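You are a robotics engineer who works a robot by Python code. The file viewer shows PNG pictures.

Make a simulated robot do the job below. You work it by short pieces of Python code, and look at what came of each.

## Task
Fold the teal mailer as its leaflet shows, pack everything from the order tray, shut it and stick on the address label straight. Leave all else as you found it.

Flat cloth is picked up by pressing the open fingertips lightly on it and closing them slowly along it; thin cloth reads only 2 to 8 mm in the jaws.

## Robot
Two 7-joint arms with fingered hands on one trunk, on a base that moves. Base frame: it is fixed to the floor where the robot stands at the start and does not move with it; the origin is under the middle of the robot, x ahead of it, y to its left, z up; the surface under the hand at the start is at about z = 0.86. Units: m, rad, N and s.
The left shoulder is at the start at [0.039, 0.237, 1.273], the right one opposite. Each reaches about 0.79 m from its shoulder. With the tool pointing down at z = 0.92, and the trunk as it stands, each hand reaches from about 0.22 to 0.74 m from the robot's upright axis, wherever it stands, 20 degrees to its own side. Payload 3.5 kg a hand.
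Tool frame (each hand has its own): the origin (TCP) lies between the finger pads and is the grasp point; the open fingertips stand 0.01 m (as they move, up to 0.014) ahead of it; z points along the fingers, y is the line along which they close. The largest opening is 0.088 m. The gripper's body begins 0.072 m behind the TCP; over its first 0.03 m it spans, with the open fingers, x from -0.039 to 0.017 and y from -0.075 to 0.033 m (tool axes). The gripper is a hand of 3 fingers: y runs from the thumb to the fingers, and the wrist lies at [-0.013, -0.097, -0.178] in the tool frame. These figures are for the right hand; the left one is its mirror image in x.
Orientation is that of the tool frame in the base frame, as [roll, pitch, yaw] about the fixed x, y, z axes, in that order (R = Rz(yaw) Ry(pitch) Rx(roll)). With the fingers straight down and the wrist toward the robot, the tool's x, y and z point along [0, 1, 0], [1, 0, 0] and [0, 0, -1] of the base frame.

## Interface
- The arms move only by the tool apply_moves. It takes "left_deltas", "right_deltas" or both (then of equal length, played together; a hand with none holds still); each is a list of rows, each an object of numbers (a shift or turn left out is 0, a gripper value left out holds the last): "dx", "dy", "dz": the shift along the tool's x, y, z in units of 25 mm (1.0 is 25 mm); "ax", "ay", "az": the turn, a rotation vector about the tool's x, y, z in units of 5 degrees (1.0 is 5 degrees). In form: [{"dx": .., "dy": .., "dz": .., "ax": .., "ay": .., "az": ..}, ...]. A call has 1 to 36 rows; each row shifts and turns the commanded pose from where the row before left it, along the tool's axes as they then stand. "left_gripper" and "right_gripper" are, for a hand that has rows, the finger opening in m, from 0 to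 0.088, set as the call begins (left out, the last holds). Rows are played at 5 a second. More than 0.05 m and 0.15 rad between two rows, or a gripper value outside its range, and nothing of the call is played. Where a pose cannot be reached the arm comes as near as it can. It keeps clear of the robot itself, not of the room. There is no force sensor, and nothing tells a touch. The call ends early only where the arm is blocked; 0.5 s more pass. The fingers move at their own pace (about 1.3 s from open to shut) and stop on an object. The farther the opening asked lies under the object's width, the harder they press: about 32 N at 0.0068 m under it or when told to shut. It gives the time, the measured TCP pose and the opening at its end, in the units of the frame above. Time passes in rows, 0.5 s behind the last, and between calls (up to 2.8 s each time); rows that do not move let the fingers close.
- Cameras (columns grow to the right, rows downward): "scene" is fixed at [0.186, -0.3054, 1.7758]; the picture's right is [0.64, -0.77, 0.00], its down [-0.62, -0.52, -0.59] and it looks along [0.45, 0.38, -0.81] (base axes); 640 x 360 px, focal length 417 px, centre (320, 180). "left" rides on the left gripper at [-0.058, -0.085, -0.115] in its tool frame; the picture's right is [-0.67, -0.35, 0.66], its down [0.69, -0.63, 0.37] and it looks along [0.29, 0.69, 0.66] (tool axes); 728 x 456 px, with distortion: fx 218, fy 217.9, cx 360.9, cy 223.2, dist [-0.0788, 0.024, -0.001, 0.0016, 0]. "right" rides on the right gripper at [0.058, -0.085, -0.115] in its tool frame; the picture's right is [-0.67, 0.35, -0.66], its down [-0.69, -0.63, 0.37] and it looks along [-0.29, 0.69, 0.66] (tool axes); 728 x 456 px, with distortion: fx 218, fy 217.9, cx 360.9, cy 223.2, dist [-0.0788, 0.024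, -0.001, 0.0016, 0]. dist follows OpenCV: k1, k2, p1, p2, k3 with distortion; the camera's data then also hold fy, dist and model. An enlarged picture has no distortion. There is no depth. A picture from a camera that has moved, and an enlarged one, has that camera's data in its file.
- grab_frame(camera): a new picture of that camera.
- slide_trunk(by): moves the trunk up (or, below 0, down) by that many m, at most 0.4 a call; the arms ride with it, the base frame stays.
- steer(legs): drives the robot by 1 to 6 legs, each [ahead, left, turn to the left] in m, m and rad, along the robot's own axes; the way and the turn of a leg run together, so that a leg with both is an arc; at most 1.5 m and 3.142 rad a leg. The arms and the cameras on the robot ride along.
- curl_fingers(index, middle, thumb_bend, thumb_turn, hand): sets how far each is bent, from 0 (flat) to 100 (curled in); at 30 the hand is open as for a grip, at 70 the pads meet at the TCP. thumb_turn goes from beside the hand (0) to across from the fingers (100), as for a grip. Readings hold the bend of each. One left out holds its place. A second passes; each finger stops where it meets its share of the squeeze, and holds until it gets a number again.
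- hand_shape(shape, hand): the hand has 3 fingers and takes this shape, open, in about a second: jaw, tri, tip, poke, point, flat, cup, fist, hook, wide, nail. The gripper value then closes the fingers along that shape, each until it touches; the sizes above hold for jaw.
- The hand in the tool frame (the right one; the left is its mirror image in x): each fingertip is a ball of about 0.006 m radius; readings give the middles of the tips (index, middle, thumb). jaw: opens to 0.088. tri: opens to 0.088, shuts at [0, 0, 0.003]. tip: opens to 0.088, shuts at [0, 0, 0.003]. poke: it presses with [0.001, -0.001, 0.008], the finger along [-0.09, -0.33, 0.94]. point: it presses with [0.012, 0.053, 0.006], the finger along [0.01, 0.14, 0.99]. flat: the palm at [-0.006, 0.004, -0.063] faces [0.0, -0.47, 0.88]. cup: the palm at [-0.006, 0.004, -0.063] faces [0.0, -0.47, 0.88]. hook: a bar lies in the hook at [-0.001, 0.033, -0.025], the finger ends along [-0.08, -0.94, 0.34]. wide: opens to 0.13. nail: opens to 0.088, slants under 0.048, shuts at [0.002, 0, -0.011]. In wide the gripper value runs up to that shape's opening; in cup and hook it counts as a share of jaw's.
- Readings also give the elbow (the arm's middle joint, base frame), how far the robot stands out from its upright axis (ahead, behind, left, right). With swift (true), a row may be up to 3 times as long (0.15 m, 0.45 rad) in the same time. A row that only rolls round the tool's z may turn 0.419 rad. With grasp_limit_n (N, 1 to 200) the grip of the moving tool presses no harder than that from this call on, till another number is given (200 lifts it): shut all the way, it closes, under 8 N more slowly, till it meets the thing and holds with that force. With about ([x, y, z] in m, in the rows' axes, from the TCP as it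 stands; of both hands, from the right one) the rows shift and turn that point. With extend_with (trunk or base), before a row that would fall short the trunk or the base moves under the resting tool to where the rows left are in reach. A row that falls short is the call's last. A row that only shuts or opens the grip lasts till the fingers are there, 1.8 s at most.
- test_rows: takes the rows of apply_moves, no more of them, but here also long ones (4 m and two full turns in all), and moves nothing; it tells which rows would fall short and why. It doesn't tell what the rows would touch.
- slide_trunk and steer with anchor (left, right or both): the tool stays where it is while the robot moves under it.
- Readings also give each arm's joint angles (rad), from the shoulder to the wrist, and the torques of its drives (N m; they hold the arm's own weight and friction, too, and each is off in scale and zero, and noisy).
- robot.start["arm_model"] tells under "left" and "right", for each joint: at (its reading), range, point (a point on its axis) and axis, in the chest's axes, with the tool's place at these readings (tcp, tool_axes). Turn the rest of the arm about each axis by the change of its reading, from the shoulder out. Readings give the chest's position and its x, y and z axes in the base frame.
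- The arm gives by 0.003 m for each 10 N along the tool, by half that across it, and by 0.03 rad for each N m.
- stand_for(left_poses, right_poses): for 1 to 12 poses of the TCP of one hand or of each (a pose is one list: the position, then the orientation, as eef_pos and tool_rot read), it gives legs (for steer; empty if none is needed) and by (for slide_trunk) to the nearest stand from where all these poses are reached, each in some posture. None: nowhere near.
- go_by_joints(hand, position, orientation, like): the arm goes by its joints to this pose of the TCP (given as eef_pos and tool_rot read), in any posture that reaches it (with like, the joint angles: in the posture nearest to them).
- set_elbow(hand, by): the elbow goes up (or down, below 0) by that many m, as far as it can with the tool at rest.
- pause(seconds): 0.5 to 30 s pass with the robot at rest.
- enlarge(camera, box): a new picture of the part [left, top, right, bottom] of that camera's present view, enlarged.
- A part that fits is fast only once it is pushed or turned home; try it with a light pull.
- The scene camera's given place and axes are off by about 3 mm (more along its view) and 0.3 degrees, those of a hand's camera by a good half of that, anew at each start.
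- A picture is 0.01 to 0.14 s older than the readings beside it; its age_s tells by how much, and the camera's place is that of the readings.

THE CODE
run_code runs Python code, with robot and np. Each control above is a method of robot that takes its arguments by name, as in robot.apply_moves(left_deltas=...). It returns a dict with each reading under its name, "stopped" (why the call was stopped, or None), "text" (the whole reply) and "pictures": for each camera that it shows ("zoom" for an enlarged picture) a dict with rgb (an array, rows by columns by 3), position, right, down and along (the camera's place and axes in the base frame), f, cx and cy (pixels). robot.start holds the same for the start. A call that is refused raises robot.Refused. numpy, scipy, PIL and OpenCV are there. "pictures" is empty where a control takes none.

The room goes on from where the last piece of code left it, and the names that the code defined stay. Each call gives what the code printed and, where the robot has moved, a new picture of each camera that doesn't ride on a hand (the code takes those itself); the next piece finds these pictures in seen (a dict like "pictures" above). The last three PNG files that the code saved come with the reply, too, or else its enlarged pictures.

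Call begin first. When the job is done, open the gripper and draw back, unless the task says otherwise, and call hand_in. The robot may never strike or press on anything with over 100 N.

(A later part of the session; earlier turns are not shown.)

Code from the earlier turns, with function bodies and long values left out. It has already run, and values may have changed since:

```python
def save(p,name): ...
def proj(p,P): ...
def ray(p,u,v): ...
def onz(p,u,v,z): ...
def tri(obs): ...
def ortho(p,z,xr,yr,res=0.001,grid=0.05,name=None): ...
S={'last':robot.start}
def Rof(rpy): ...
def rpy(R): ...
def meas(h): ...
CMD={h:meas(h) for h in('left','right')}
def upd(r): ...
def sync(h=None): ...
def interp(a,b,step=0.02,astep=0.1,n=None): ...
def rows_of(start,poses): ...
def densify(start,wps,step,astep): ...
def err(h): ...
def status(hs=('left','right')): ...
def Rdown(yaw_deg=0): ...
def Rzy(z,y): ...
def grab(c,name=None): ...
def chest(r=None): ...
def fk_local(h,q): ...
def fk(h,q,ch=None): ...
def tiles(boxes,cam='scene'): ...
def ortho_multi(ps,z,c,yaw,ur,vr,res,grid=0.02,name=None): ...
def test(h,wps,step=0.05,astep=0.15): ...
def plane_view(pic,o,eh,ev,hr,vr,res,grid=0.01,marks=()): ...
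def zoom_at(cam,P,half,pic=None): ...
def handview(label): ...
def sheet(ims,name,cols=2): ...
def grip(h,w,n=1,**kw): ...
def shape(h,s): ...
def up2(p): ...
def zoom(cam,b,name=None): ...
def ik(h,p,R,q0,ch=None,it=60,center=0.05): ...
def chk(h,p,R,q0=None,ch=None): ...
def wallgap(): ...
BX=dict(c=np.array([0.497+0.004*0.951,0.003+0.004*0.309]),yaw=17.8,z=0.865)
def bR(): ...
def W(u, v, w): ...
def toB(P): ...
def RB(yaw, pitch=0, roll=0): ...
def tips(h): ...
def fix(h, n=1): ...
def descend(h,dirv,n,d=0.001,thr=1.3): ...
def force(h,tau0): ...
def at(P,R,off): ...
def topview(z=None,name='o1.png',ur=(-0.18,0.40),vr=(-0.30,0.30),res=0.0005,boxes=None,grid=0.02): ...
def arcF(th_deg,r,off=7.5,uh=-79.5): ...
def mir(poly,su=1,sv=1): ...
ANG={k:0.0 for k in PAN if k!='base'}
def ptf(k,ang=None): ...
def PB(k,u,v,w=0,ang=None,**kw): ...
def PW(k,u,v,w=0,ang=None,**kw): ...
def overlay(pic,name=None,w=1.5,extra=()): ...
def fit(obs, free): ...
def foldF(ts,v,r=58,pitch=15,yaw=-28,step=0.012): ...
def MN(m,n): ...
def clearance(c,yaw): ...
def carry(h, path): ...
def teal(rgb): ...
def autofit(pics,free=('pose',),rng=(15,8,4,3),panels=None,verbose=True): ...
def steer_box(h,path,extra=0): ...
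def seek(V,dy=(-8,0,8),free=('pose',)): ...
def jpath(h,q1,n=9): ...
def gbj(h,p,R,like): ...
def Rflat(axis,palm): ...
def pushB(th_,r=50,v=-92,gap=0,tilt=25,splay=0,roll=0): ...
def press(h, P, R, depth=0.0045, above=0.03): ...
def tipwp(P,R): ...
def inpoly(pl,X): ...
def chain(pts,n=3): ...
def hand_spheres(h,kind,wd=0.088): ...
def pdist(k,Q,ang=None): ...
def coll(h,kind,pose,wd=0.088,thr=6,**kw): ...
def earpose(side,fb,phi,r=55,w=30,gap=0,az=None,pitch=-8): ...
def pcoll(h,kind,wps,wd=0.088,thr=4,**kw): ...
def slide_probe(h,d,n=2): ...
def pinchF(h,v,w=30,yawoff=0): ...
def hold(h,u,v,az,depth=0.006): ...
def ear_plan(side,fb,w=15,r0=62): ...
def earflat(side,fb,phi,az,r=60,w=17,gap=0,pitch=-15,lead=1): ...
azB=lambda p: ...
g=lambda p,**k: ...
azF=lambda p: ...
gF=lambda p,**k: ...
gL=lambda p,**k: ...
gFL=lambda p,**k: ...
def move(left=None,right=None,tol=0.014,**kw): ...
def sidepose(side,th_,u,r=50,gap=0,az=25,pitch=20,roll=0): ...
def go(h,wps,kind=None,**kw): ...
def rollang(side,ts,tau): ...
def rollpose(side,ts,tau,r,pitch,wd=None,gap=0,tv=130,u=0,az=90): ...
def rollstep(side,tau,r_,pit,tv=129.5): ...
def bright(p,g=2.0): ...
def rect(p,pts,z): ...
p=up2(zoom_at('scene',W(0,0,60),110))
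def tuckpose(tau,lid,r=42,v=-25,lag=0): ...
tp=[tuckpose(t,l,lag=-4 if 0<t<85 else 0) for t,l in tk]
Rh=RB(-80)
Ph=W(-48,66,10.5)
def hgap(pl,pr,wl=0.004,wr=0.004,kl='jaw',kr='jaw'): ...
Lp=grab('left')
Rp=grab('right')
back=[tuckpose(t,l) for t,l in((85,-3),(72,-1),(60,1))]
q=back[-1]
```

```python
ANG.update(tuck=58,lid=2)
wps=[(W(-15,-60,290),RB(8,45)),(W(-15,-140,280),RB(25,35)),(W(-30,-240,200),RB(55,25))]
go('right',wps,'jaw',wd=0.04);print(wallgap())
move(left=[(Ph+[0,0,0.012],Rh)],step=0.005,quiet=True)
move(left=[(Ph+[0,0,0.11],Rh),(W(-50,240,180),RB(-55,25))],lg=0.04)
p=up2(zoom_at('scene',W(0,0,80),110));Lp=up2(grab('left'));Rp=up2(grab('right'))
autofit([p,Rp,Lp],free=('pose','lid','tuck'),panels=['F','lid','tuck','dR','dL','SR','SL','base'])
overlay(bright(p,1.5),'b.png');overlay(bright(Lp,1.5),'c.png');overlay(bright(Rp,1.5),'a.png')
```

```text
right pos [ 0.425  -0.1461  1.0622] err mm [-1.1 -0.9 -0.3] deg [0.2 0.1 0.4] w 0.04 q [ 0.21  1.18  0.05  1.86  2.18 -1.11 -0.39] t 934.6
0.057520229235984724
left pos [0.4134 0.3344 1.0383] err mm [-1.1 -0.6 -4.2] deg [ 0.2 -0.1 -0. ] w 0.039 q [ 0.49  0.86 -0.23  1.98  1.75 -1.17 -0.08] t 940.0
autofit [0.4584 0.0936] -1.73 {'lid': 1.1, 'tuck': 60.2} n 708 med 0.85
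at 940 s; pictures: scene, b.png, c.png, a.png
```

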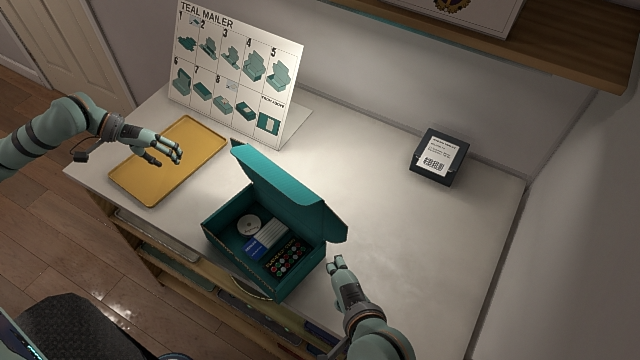

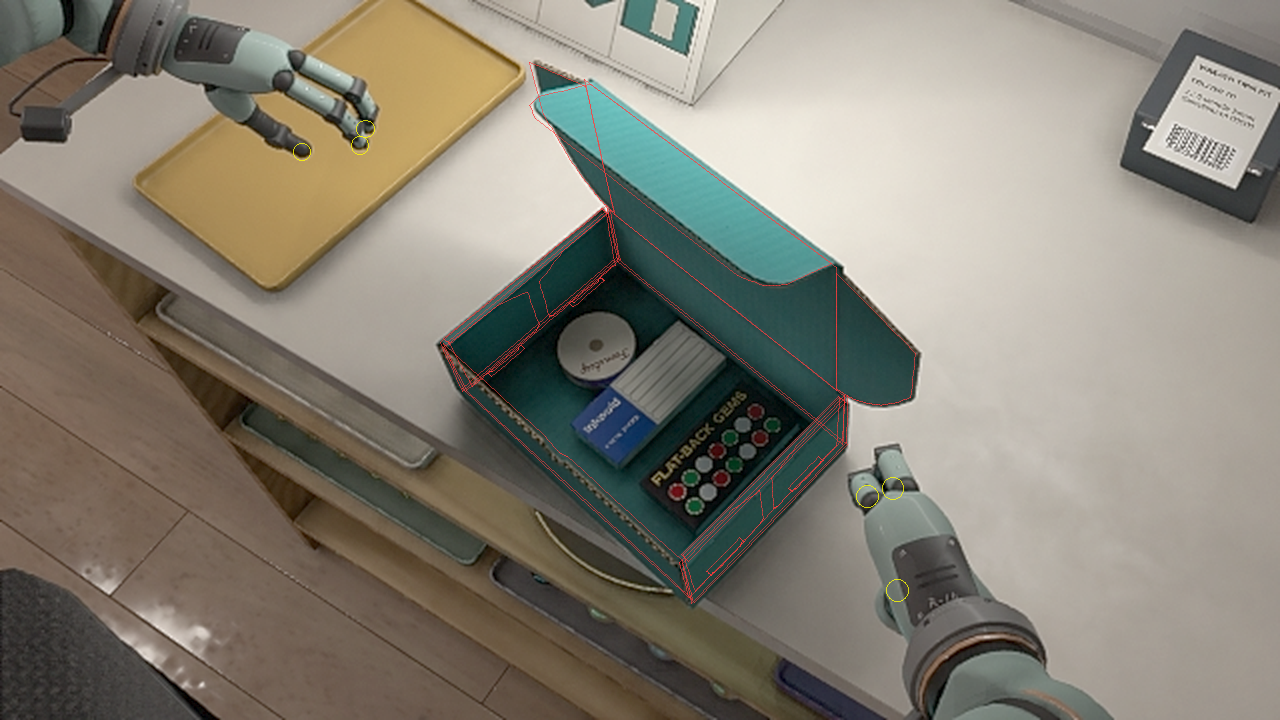

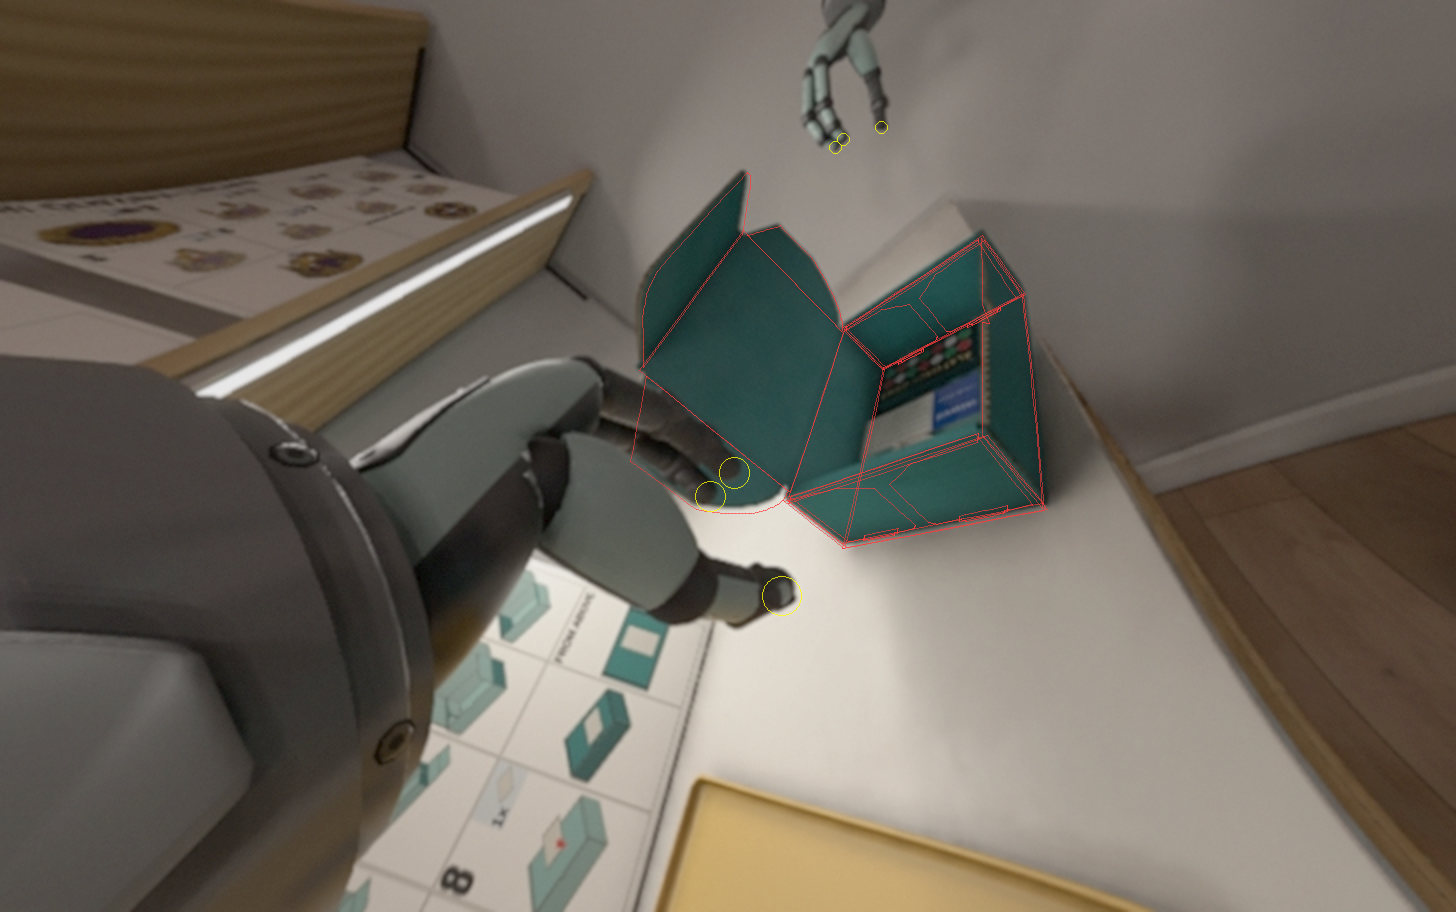

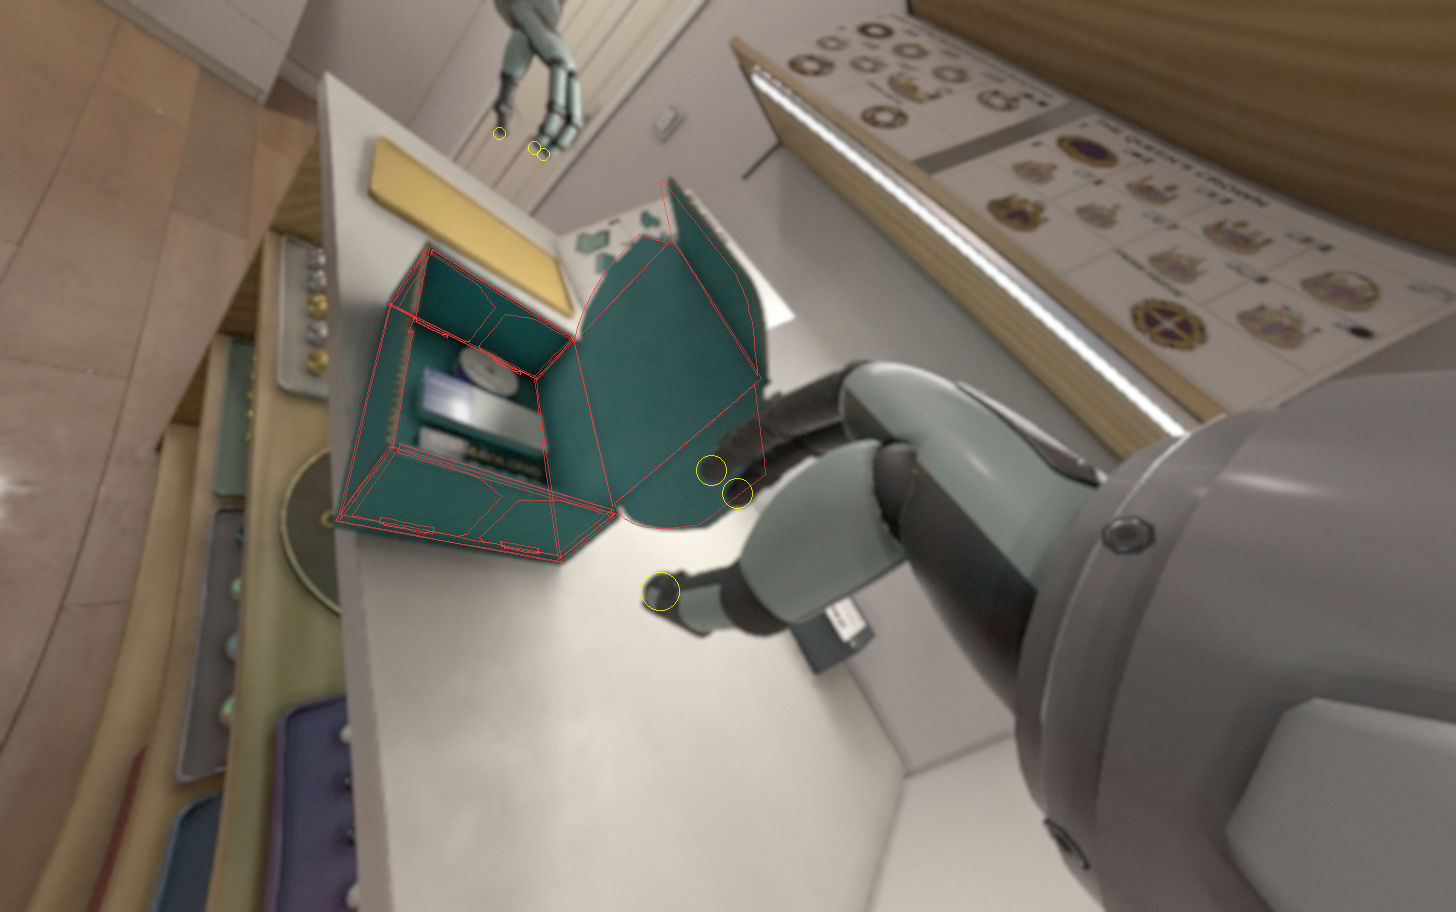

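```python
def Rside(s,phi,pd=0):
    ph,p_=np.radians([phi,pd]);u_=np.array([1.,0,0]);inn=np.array([0,-s,0.]);w_=np.array([0,0,1.])
    z=np.sin(ph)*u_+np.cos(ph)*inn;y=np.cos(ph)*u_-np.sin(ph)*inn
    z=z*np.cos(p_)-w_*np.sin(p_)
    return bR()@np.c_[np.cross(y,z),y,z]
def dustpose(s,th,lid,phi,along=106,depth=48,pd=5,back=0):
    k='dL' if s>0 else 'dR'
    P=PW(k,150.5+along,s*(112+depth),0,**{k:th,'lid':lid})
    return at(P,Rside(s,phi,pd),[0.001*s,0,0.003+back/1000])
l0=ANG['lid']
DF=[(0,l0,8),(8,l0,16),(18,l0,26),(30,l0,36),(45,l0,46),(60,l0,54),(75,l0,60),(88,l0,63),(96,l0,64)]
DL=[(96,l,64) for l in(10,20,28,36,44,50,56)]
for th,l,ph in DF+DL:
    pl,pr=dustpose(1,th,l,ph),dustpose(-1,th,l,ph)
    print(th,round(l),np.round(toB(pl[0])),coll('left','jaw',pl,0.003,thr=8,dL=th,dR=th,lid=l),hgap(pl,pr)[:1])
for s,h in((1,'left'),(-1,'right')):
    ap=[dustpose(s,0,l0,8,back=55)]
    pcoll(h,'jaw',ap+[dustpose(s,0,l0,8)],wd=0.04)
    print(test(h,ap+[dustpose(s,*a) for a in DF+DL])[:400])
```

```text
0 1 [ 80. 163. 179.] ['index-dL:-0', 'middle-dL:-0', 'thumb-dL:1'] [(306, 'thumb', 'thumb')]
8 1 [ 73. 162. 179.] ['index-dL:-0', 'middle-dL:-0', 'thumb-dL:1'] [(302, 'thumb', 'thumb')]
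18 1 [ 64. 160. 179.] ['index-dL:-0', 'middle-dL:-0', 'thumb-dL:1'] [(295, 'thumb', 'thumb')]
30 1 [ 54. 156. 179.] ['index-dL:-0', 'middle-dL:-0', 'thumb-dL:1'] [(285, 'thumb', 'thumb')]
45 1 [ 44. 148. 179.] ['index-dL:-0', 'middle-dL:-0', 'thumb-dL:1'] [(267, 'thumb', 'thumb')]
60 1 [ 36. 138. 179.] ['index-dL:-0', 'middle-dL:0', 'thumb-dL:1'] [(228, 'wrist', 'wrist')]
75 1 [ 31. 126. 179.] ['index-dL:-0', 'middle-dL:-0', 'thumb-dL:1'] [(162, 'wrist', 'wrist')]
88 1 [ 29. 115. 179.] ['index-dL:-1', 'middle-dL:-0', 'thumb-dL:-1'] [(119, 'wrist', 'wrist')]
96 1 [ 30. 108. 179.] ['index-dL:-1', 'middle-dL:-1', 'thumb-dL:-3'] [(99, 'wrist', 'wrist')]
96 10 [ 14. 108. 170.] ['index-dL:-2', 'middle-dL:-1', 'thumb-dL:-3'] [(99, 'wrist', 'wrist')]
96 20 [ -2. 108. 157.] ['index-dL:-2', 'middle-dL:-0', 'thumb-dL:-3'] [(99, 'wrist', 'wrist')]
96 28 [-13. 108. 146.] ['index-dL:-2', 'middle-dL:-0', 'thumb-dL:-3'] [(99, 'wrist', 'wrist')]
96 36 [-22. 108. 132.] ['index-dL:-2', 'middle-dL:-0', 'thumb-dL:-4'] [(99, 'wrist', 'wrist')]
96 44 [-30. 108. 118.] ['index-dL:-2', 'middle-dL:-0', 'thumb-dL:-4'] [(99, 'wrist', 'wrist')]
96 50 [-34. 108. 106.] ['index-dL:-2', 'middle-dL:-0', 'thumb-dL:-4'] [(99, 'wrist', 'wrist')]
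96 56 [-37. 108.  94.] ['index-dL:-2', 'middle-dL:0', 'middle-SL:5', 'middle-spL:4', 'middle-IL:6', 'thumb-dL:-3'] [(99, 'wrist', 'wrist')]
every row is in reach
left fingertips at the last pose, as now bent (base frame): [[0.44, 0.224, 0.96], [0.439, 0.224, 0.946], [0.414, 0.177, 0.955]]
every row is in reach
right fingertips at the last pose, as now bent (base frame): [[0.434, -0.035, 0.962], [0.433, -0.035, 0.947], [0.411, 0.013, 0.957]]
at 940 s; pictures: scene
```

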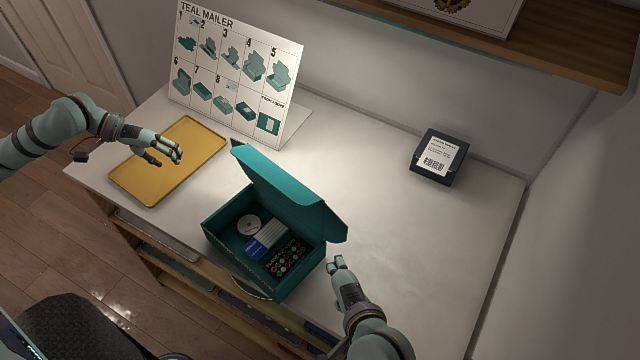

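```python
DF=[(0,l0,8),(8,l0,16),(18,l0,26),(30,l0,37),(45,l0,49),(60,l0,59),(75,l0,66),(88,l0,70),(96,l0,71)]
DL=[(96,l,71) for l in(10,20,28,36,44,50,55)]
print(hgap(dustpose(1,96,50,71),dustpose(-1,96,50,71)))
def test2(wl,wr):
    rl=rows_of(CMD['left'],wl);rr=rows_of(CMD['right'],wr)
    return robot.test_rows(left_deltas=rl,right_deltas=rr)['text']
move(left=[dustpose(1,0,l0,8,back=45)],right=[dustpose(-1,0,l0,8,back=45)],lg=0.034,rg=0.034)
fix('left');fix('right');print(wallgap())
print(test2([dustpose(1,*a) for a in DF+DL],[dustpose(-1,*a) for a in DF+DL]))
p=up2(zoom_at('scene',W(30,0,120),110));Lp=up2(grab('left'));Rp=up2(grab('right'))
overlay(bright(p,1.5),'b.png');overlay(bright(Lp,1.5),'c.png');overlay(bright(Rp,1.5),'a.png')
```

```text
[(49, 'wrist', 'wrist'), (88, 'cam', 'cam')]
left pos [0.5372 0.2985 1.044 ] err mm [-0.7 -0.1 -1.2] deg [ 0.  -0.   0.1] w 0.0349 q [ 0.58  0.54 -0.28  1.44  1.94 -0.69  0.64] t 944.5
right pos [ 0.527  -0.1152  1.0437] err mm [ 1.6  0.6 -1.5] deg [ 0.1 -0.1  0.3] w 0.0342 q [ 0.36  0.91 -0.19  1.47  2.45 -0.66  0.34] t 944.5
0.10055739231751877
every row is in reach
left fingertips at the last pose, as now bent (base frame): [[0.436, 0.222, 0.964], [0.435, 0.223, 0.95], [0.418, 0.179, 0.959]]
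right fingertips at the last pose, as now bent (base frame): [[0.429, -0.033, 0.966], [0.428, -0.034, 0.951], [0.414, 0.011, 0.961]]
at 945 s; pictures: scene, b.png, c.png, a.png
```

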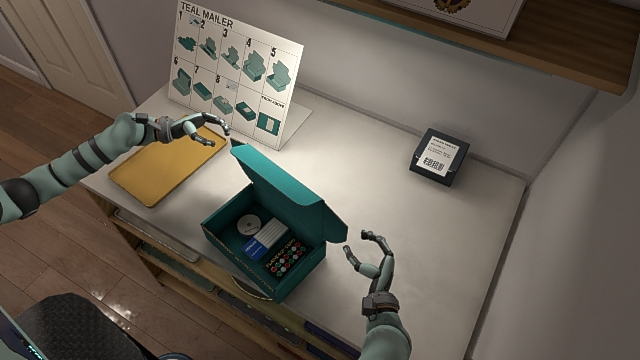

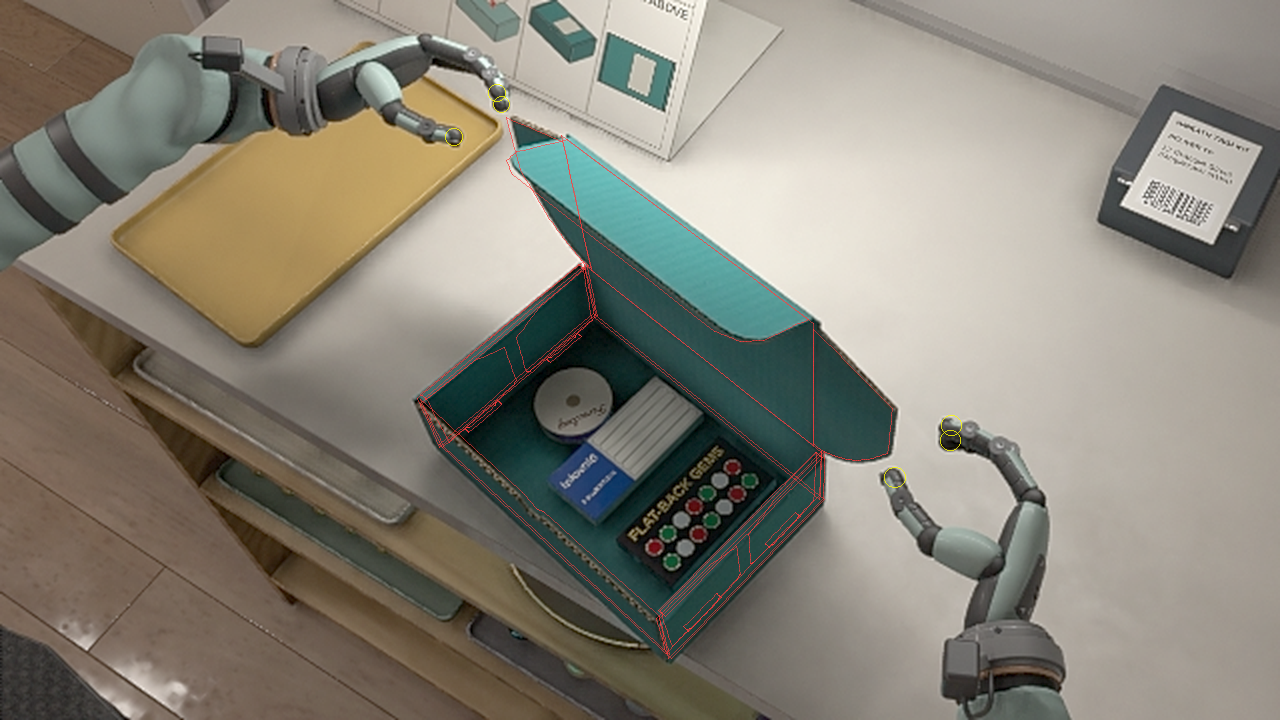

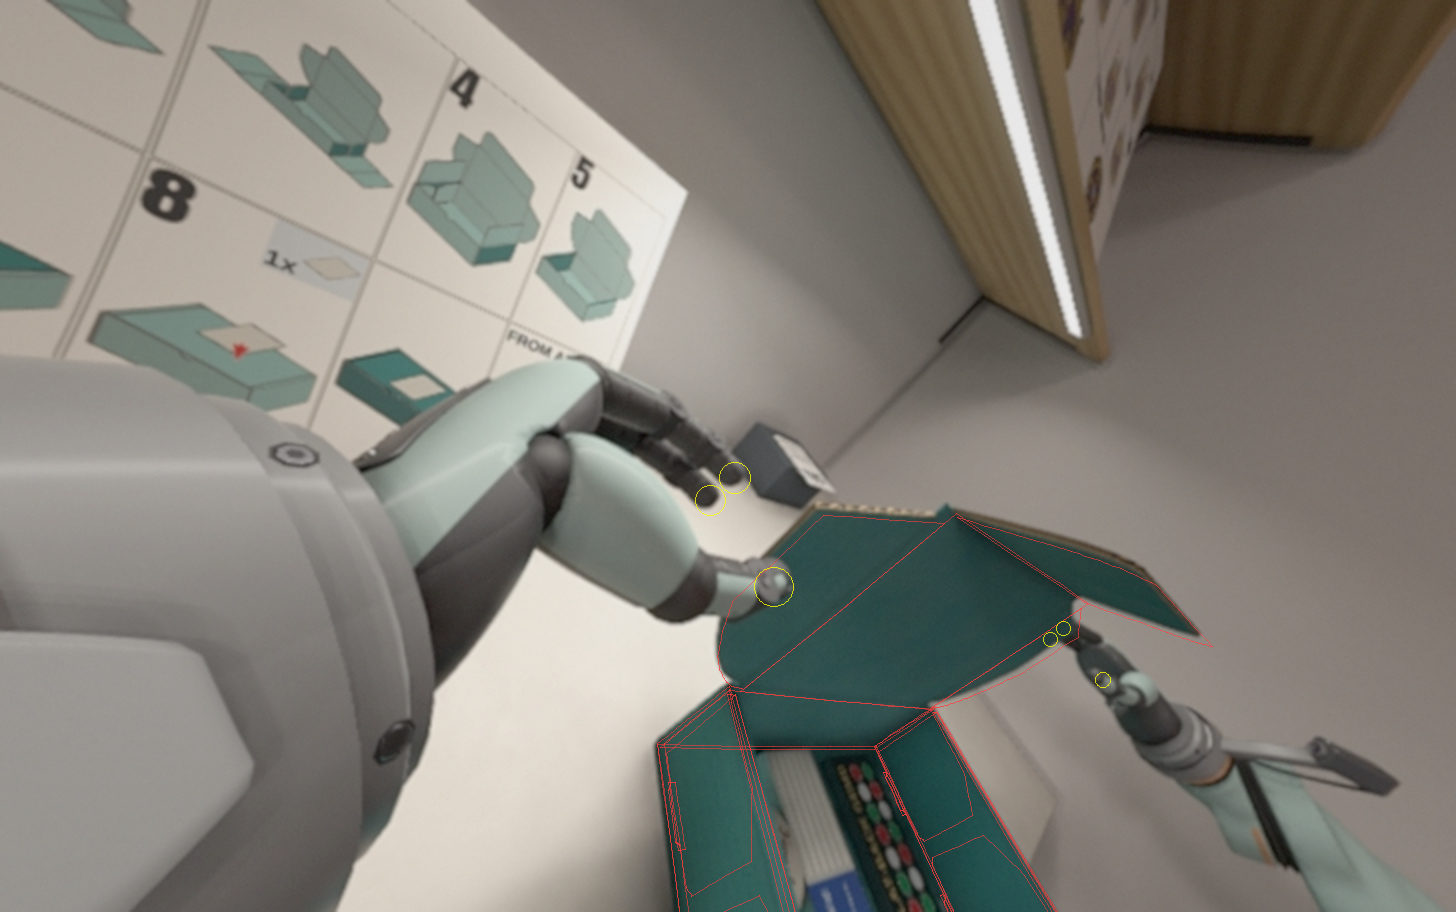

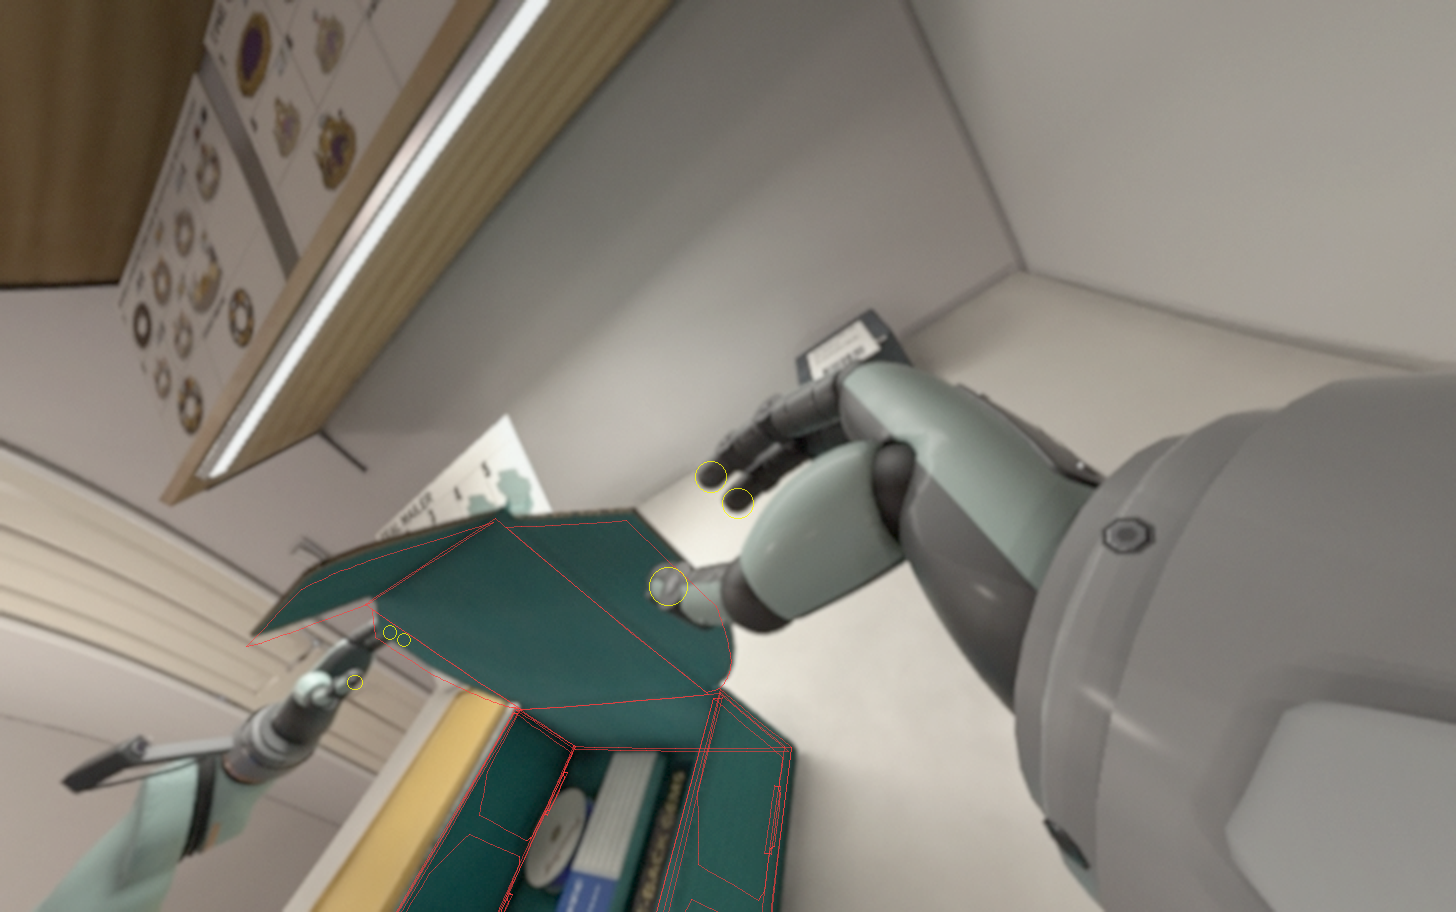

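```python
autofit([Rp,Lp],free=('pose','lid','tuck'),rng=(6,4,3),panels=['lid','tuck','dR','dL','SR','SL'])
l0=float(ANG['lid'])
DF=[(a,l0,c) for a,b,c in DF]
def both(a,**kw):
    kw.setdefault('step',0.004);kw.setdefault('astep',0.05);kw.setdefault('quiet',True)
    r=move(left=[dustpose(1,*x) for x in a],right=[dustpose(-1,*x) for x in a],**kw)
    ANG.update(dL=a[-1][0],dR=a[-1][0],lid=a[-1][1])
    print(a[-1],np.round(err('left')[0],1),np.round(err('right')[0],1),S['last']['left_width'],S['last']['right_width']);return r
both(DF[:1],step=0.008)
upd(robot.apply_moves(left_deltas=[{'dx':0}]*3,right_deltas=[{'dx':0}]*3,left_gripper=0,right_gripper=0,grasp_limit_n=8))
both(DF[1:5])
def look3(P=(30,0,120),half=110):
    global p,Lp,Rp
    p=up2(zoom_at('scene',W(*P),half));Lp=up2(grab('left'));Rp=up2(grab('right'))
    overlay(bright(p,1.5),'b.png');overlay(bright(Lp,1.5),'c.png');overlay(bright(Rp,1.5),'a.png')
look3()
```

```text
autofit [0.4579 0.0918] -2.67 {'lid': 0.3, 'tuck': 63.2} n 175 med 0.72
(0, 0.2627950325216648, 8) [-1.6 -0.4 -1.5] [2.4 1.  3.3] 0.0349 0.0342
(45, 0.2627950325216648, 49) [-2.6  4.3 -0.1] [-0.5 -1.5  2.3] 0.0 0.0
at 954 s; pictures: scene, b.png, c.png, a.png
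```

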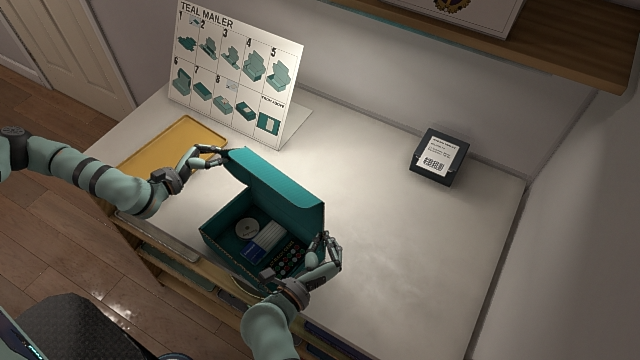

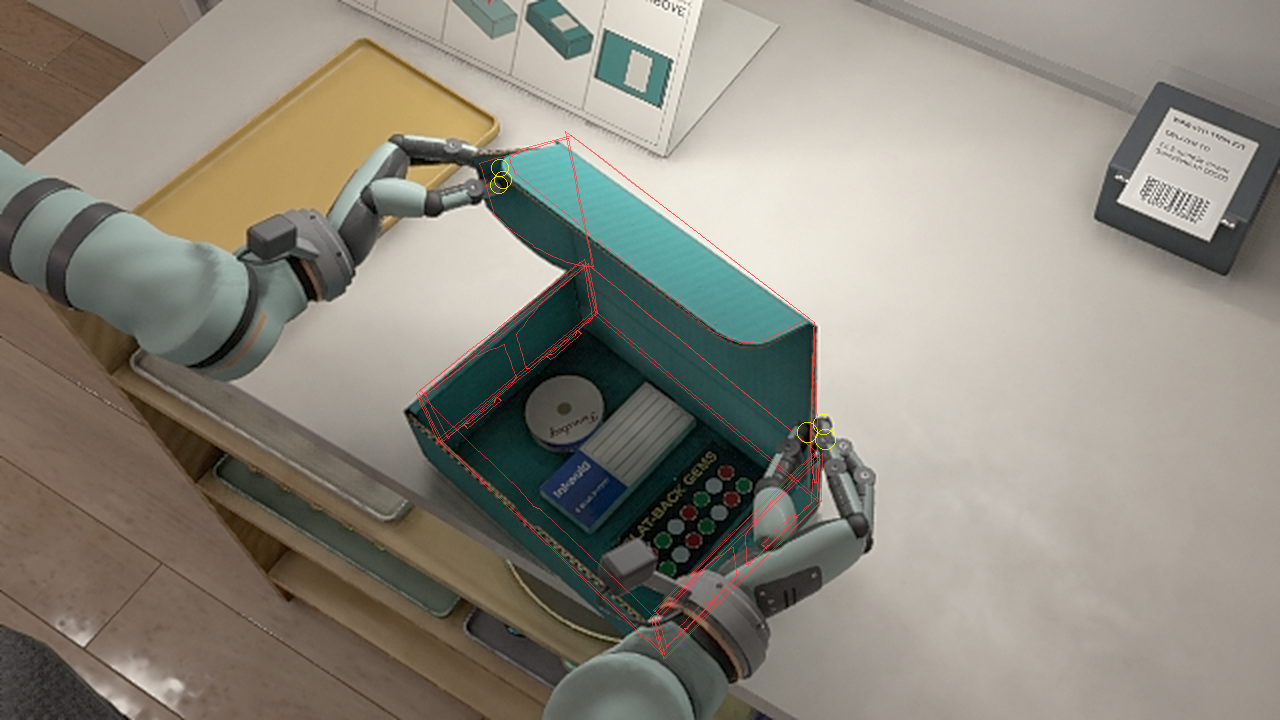

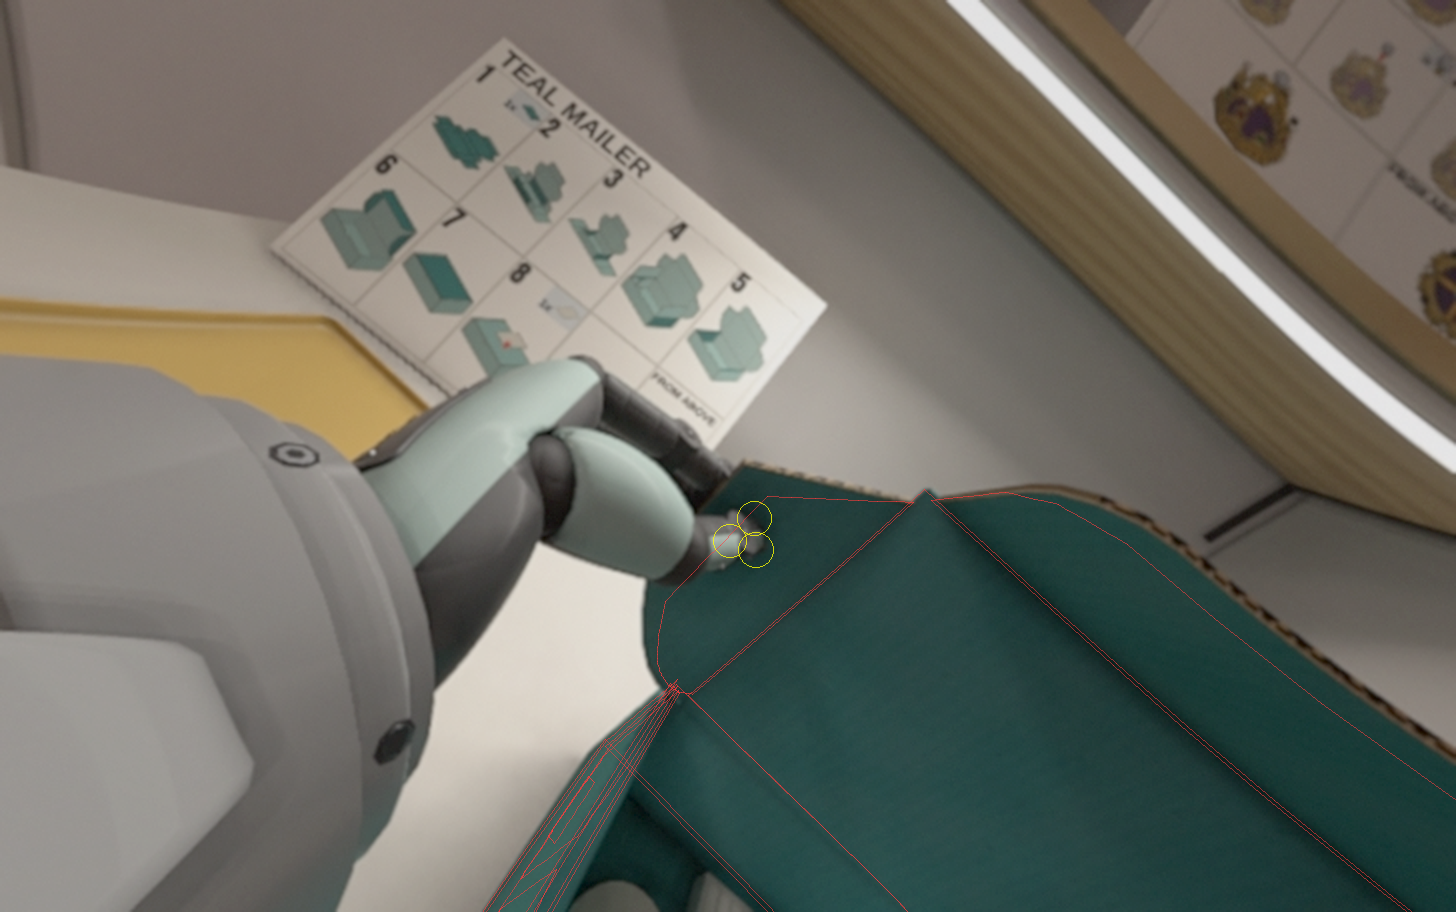

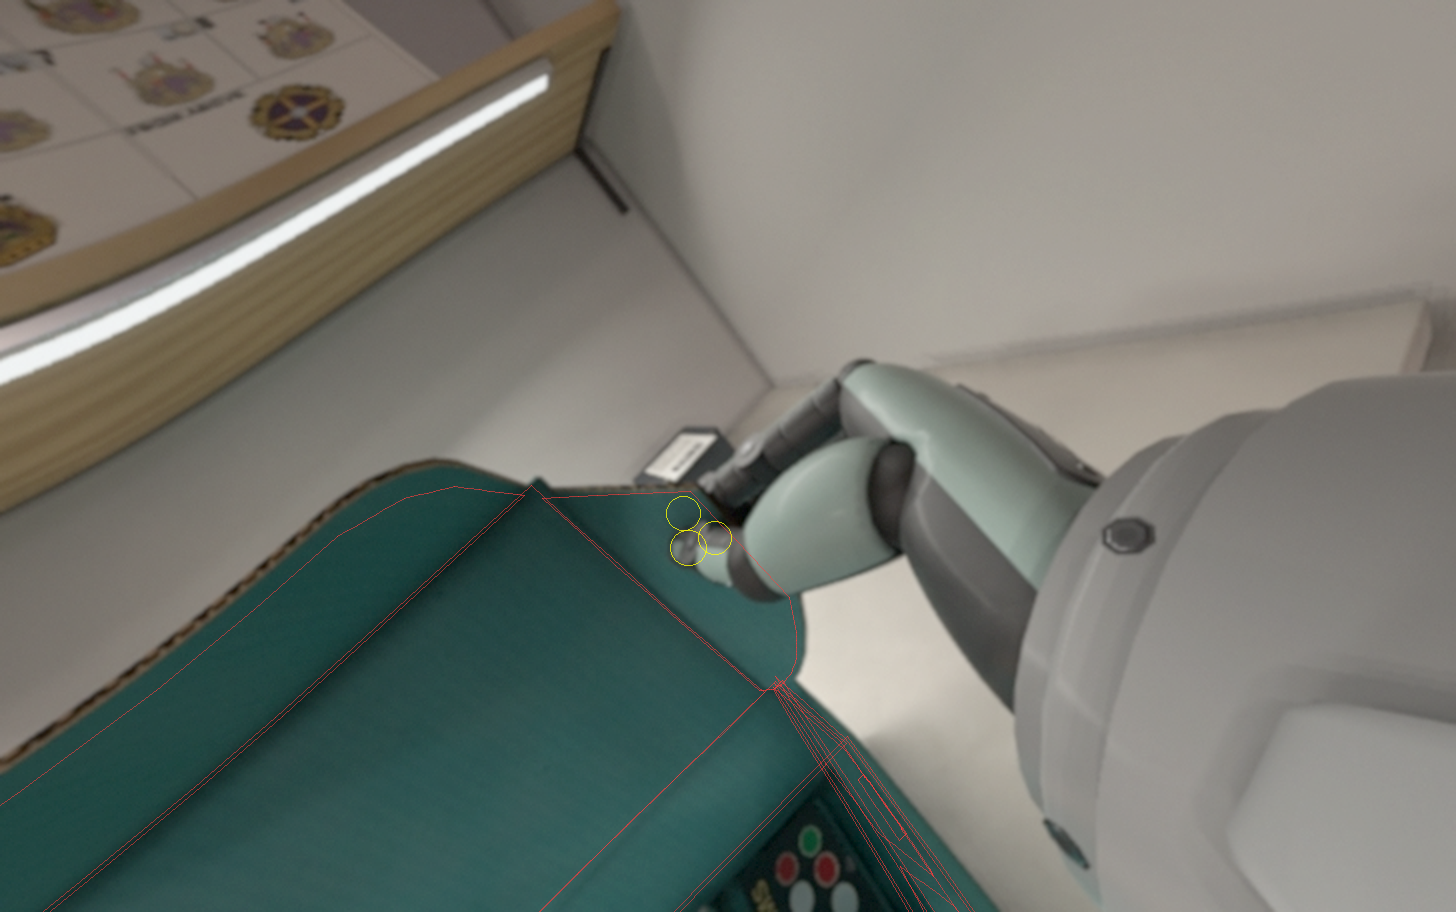

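```python
ANG.update(dL=36,dR=43,tuck=59)
BX0=dict(BX);BX0['c']=BX['c'].copy()
autofit([p,Rp,Lp],free=('pose','lid','tuck','dL','dR'),panels=['F','lid','tuck','dR','dL','SR','SL','base'])
overlay(bright(p,1.5),'b.png');overlay(bright(Lp,1.5),'c.png');overlay(bright(Rp,1.5),'a.png')
def inpanel(k,Pw):
    R,t=ptf(k);return (toB(Pw)-t)@R
for h,k in(('left','dL'),('right','dR')): print(h,np.round(inpanel(k,tips(h)),1).tolist())
```

```text
autofit [0.4481 0.0873] -0.61 {'lid': -0.2, 'tuck': 59.2, 'dL': 23.9, 'dR': 51.0} n 336 med 0.44
left [[262.1, 159.6, -0.4], [248.6, 159.9, -0.9], [257.5, 156.5, 10.1]]
right [[266.4, -155.6, -7.7], [250.9, -157.0, -9.2], [258.9, -156.9, 1.9]]
at 954 s; pictures: b.png, c.png, a.png
```

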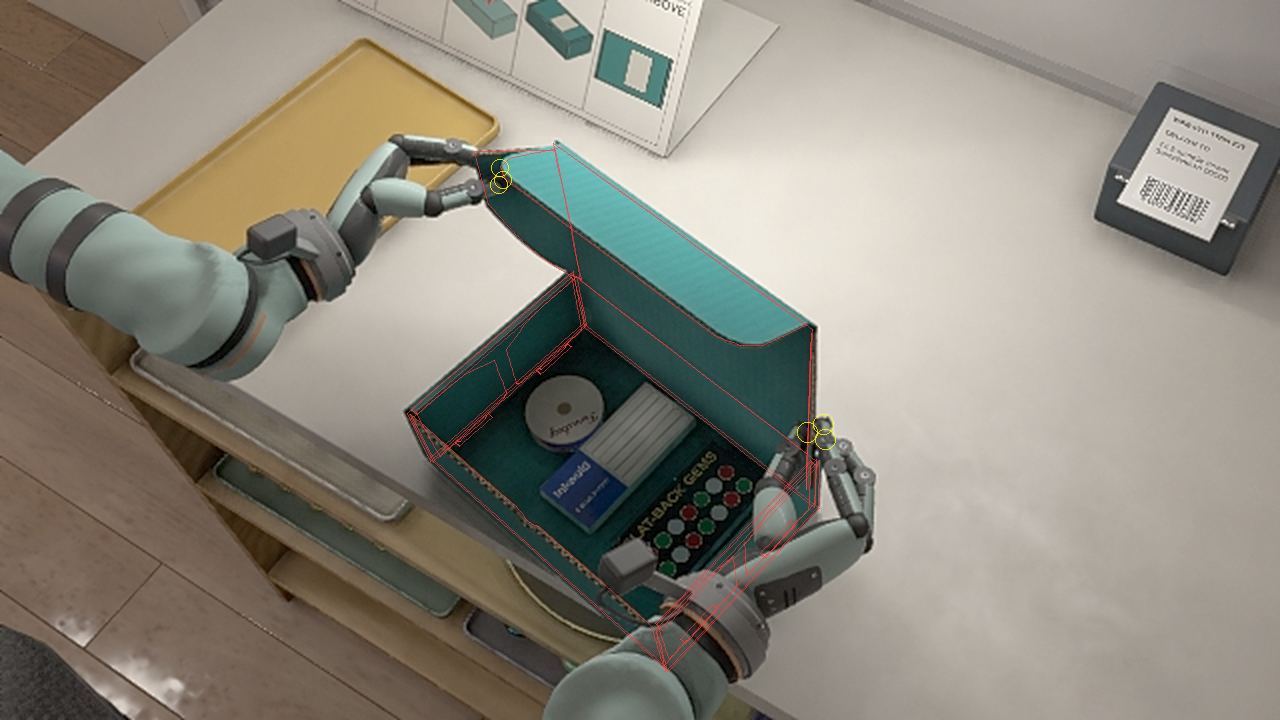

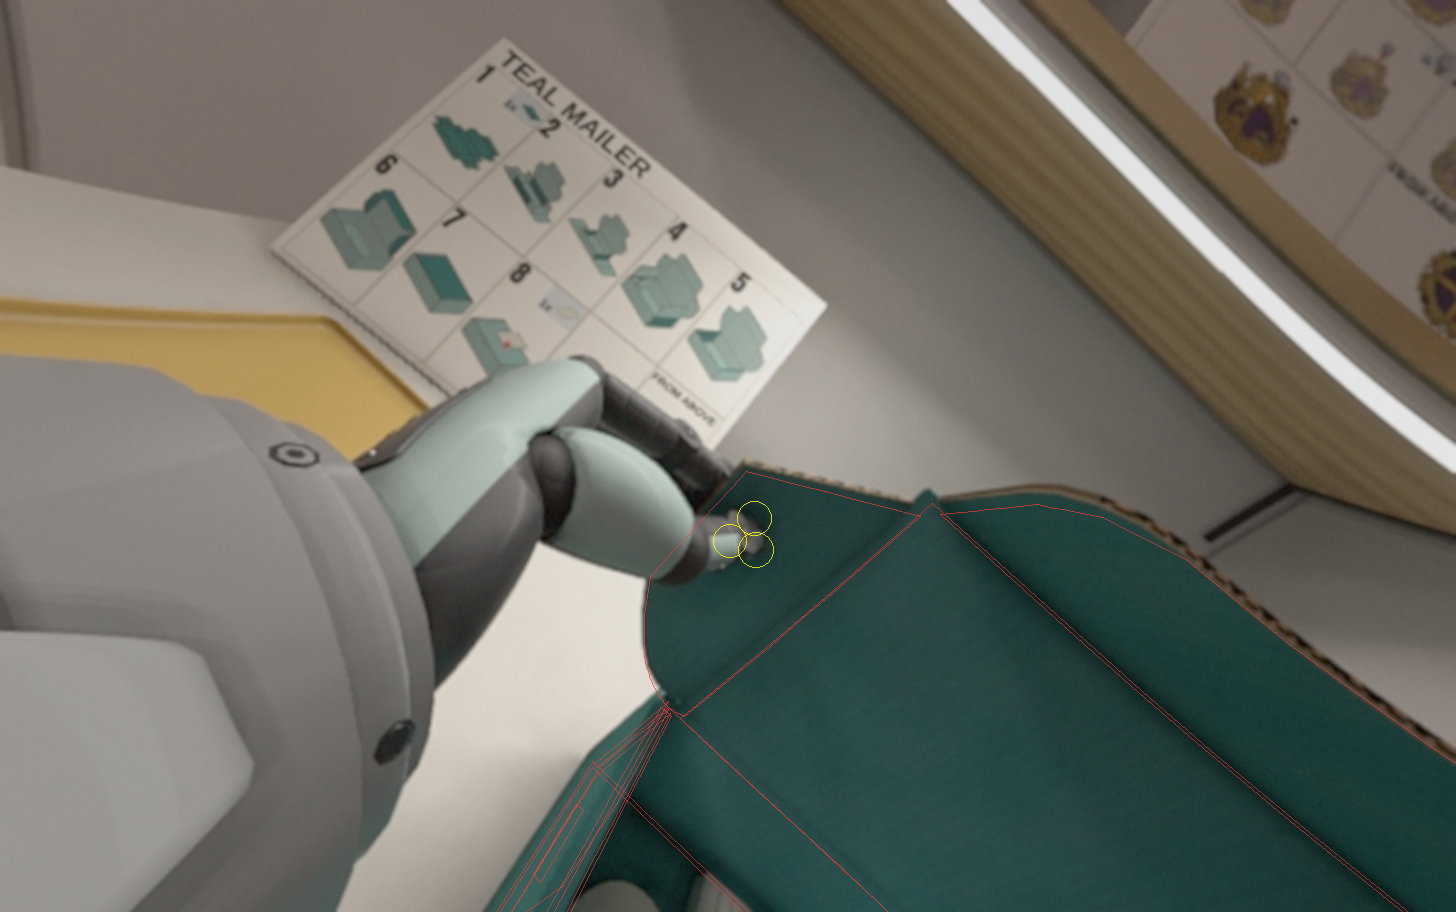

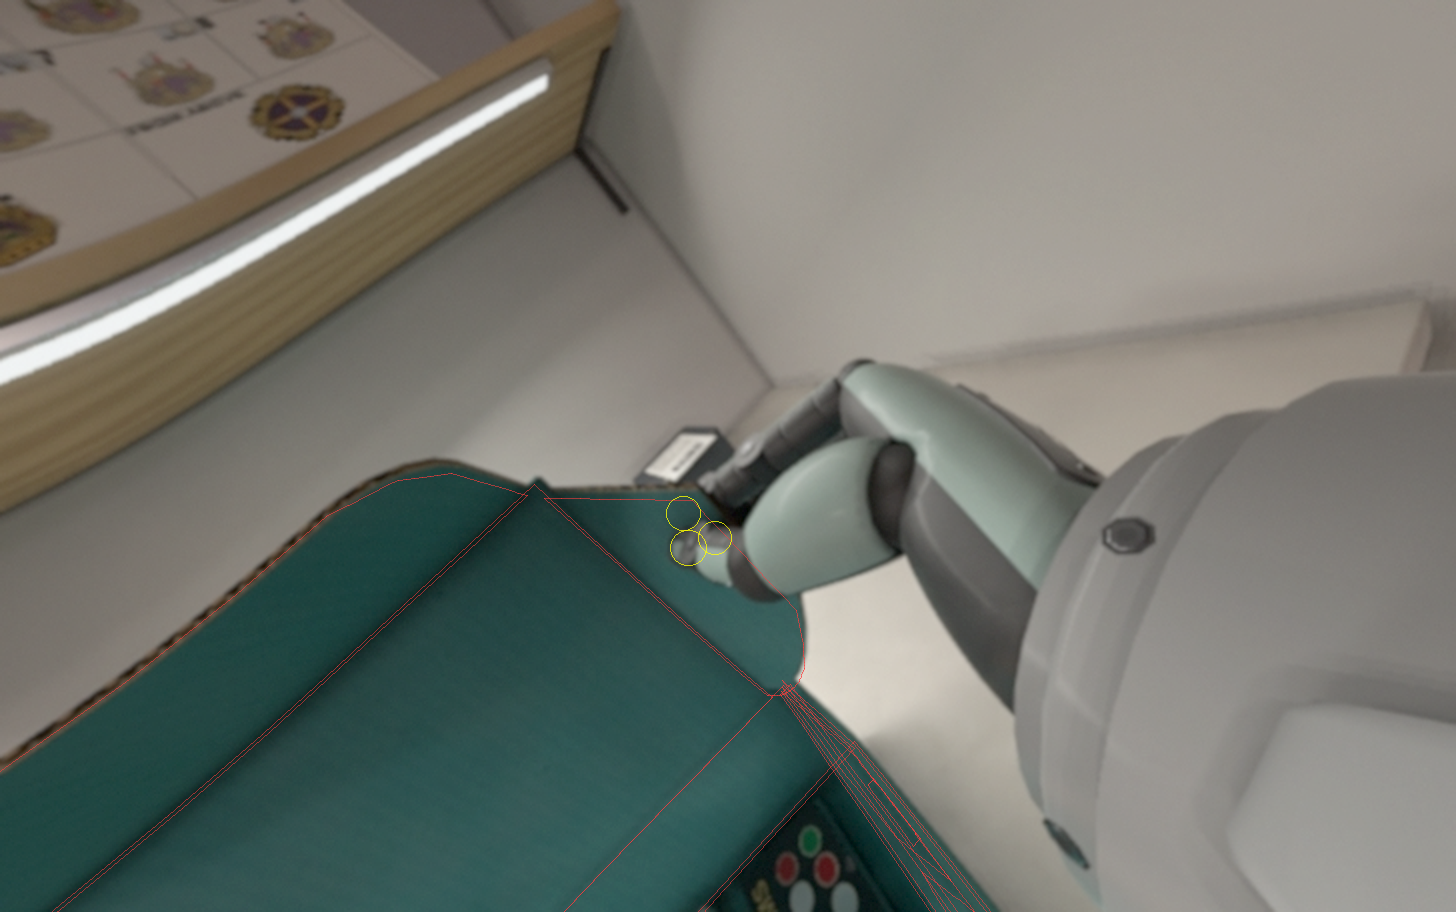

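```python
def inframe(B,f):
    keep=dict(BX);keepA=dict(ANG);BX.update(B)
    try: return f()
    finally: BX.update(keep);ANG.update(keepA)
inframe(BX0,lambda:both([(60,l0+2,59),(70,l0+3,65)]))
p=up2(zoom_at('scene',W(30,0,120),110));Lp=up2(grab('left'));Rp=up2(grab('right'))
ANG.update(dL=58,dR=76)
autofit([p,Rp,Lp],free=('pose','lid','tuck','dL','dR'),panels=['F','lid','tuck','dR','dL','SR','SL','base'])
overlay(bright(p,1.5),'b.png');overlay(bright(Lp,1.5),'c.png');overlay(bright(Rp,1.5),'a.png')
for h,k in(('left','dL'),('right','dR')): print(h,np.round(inpanel(k,tips(h)),1).tolist())
```

```text
(70, 3.262795032521665, 65) [-2.4  2.2  0.2] [-0.4 -0.6  4.4] 0.0004 0.0
autofit [0.4499 0.0882] -1.91 {'lid': 2.1, 'tuck': 61.4, 'dL': 61.4, 'dR': 76.7} n 316 med 0.41
left [[259.1, 158.2, -5.8], [247.3, 158.4, -4.7], [257.4, 157.8, 5.9]]
right [[267.3, -152.9, -6.6], [252.1, -155.6, -7.0], [262.4, -157.7, 3.9]]
at 956 s; pictures: scene, b.png, c.png, a.png
```

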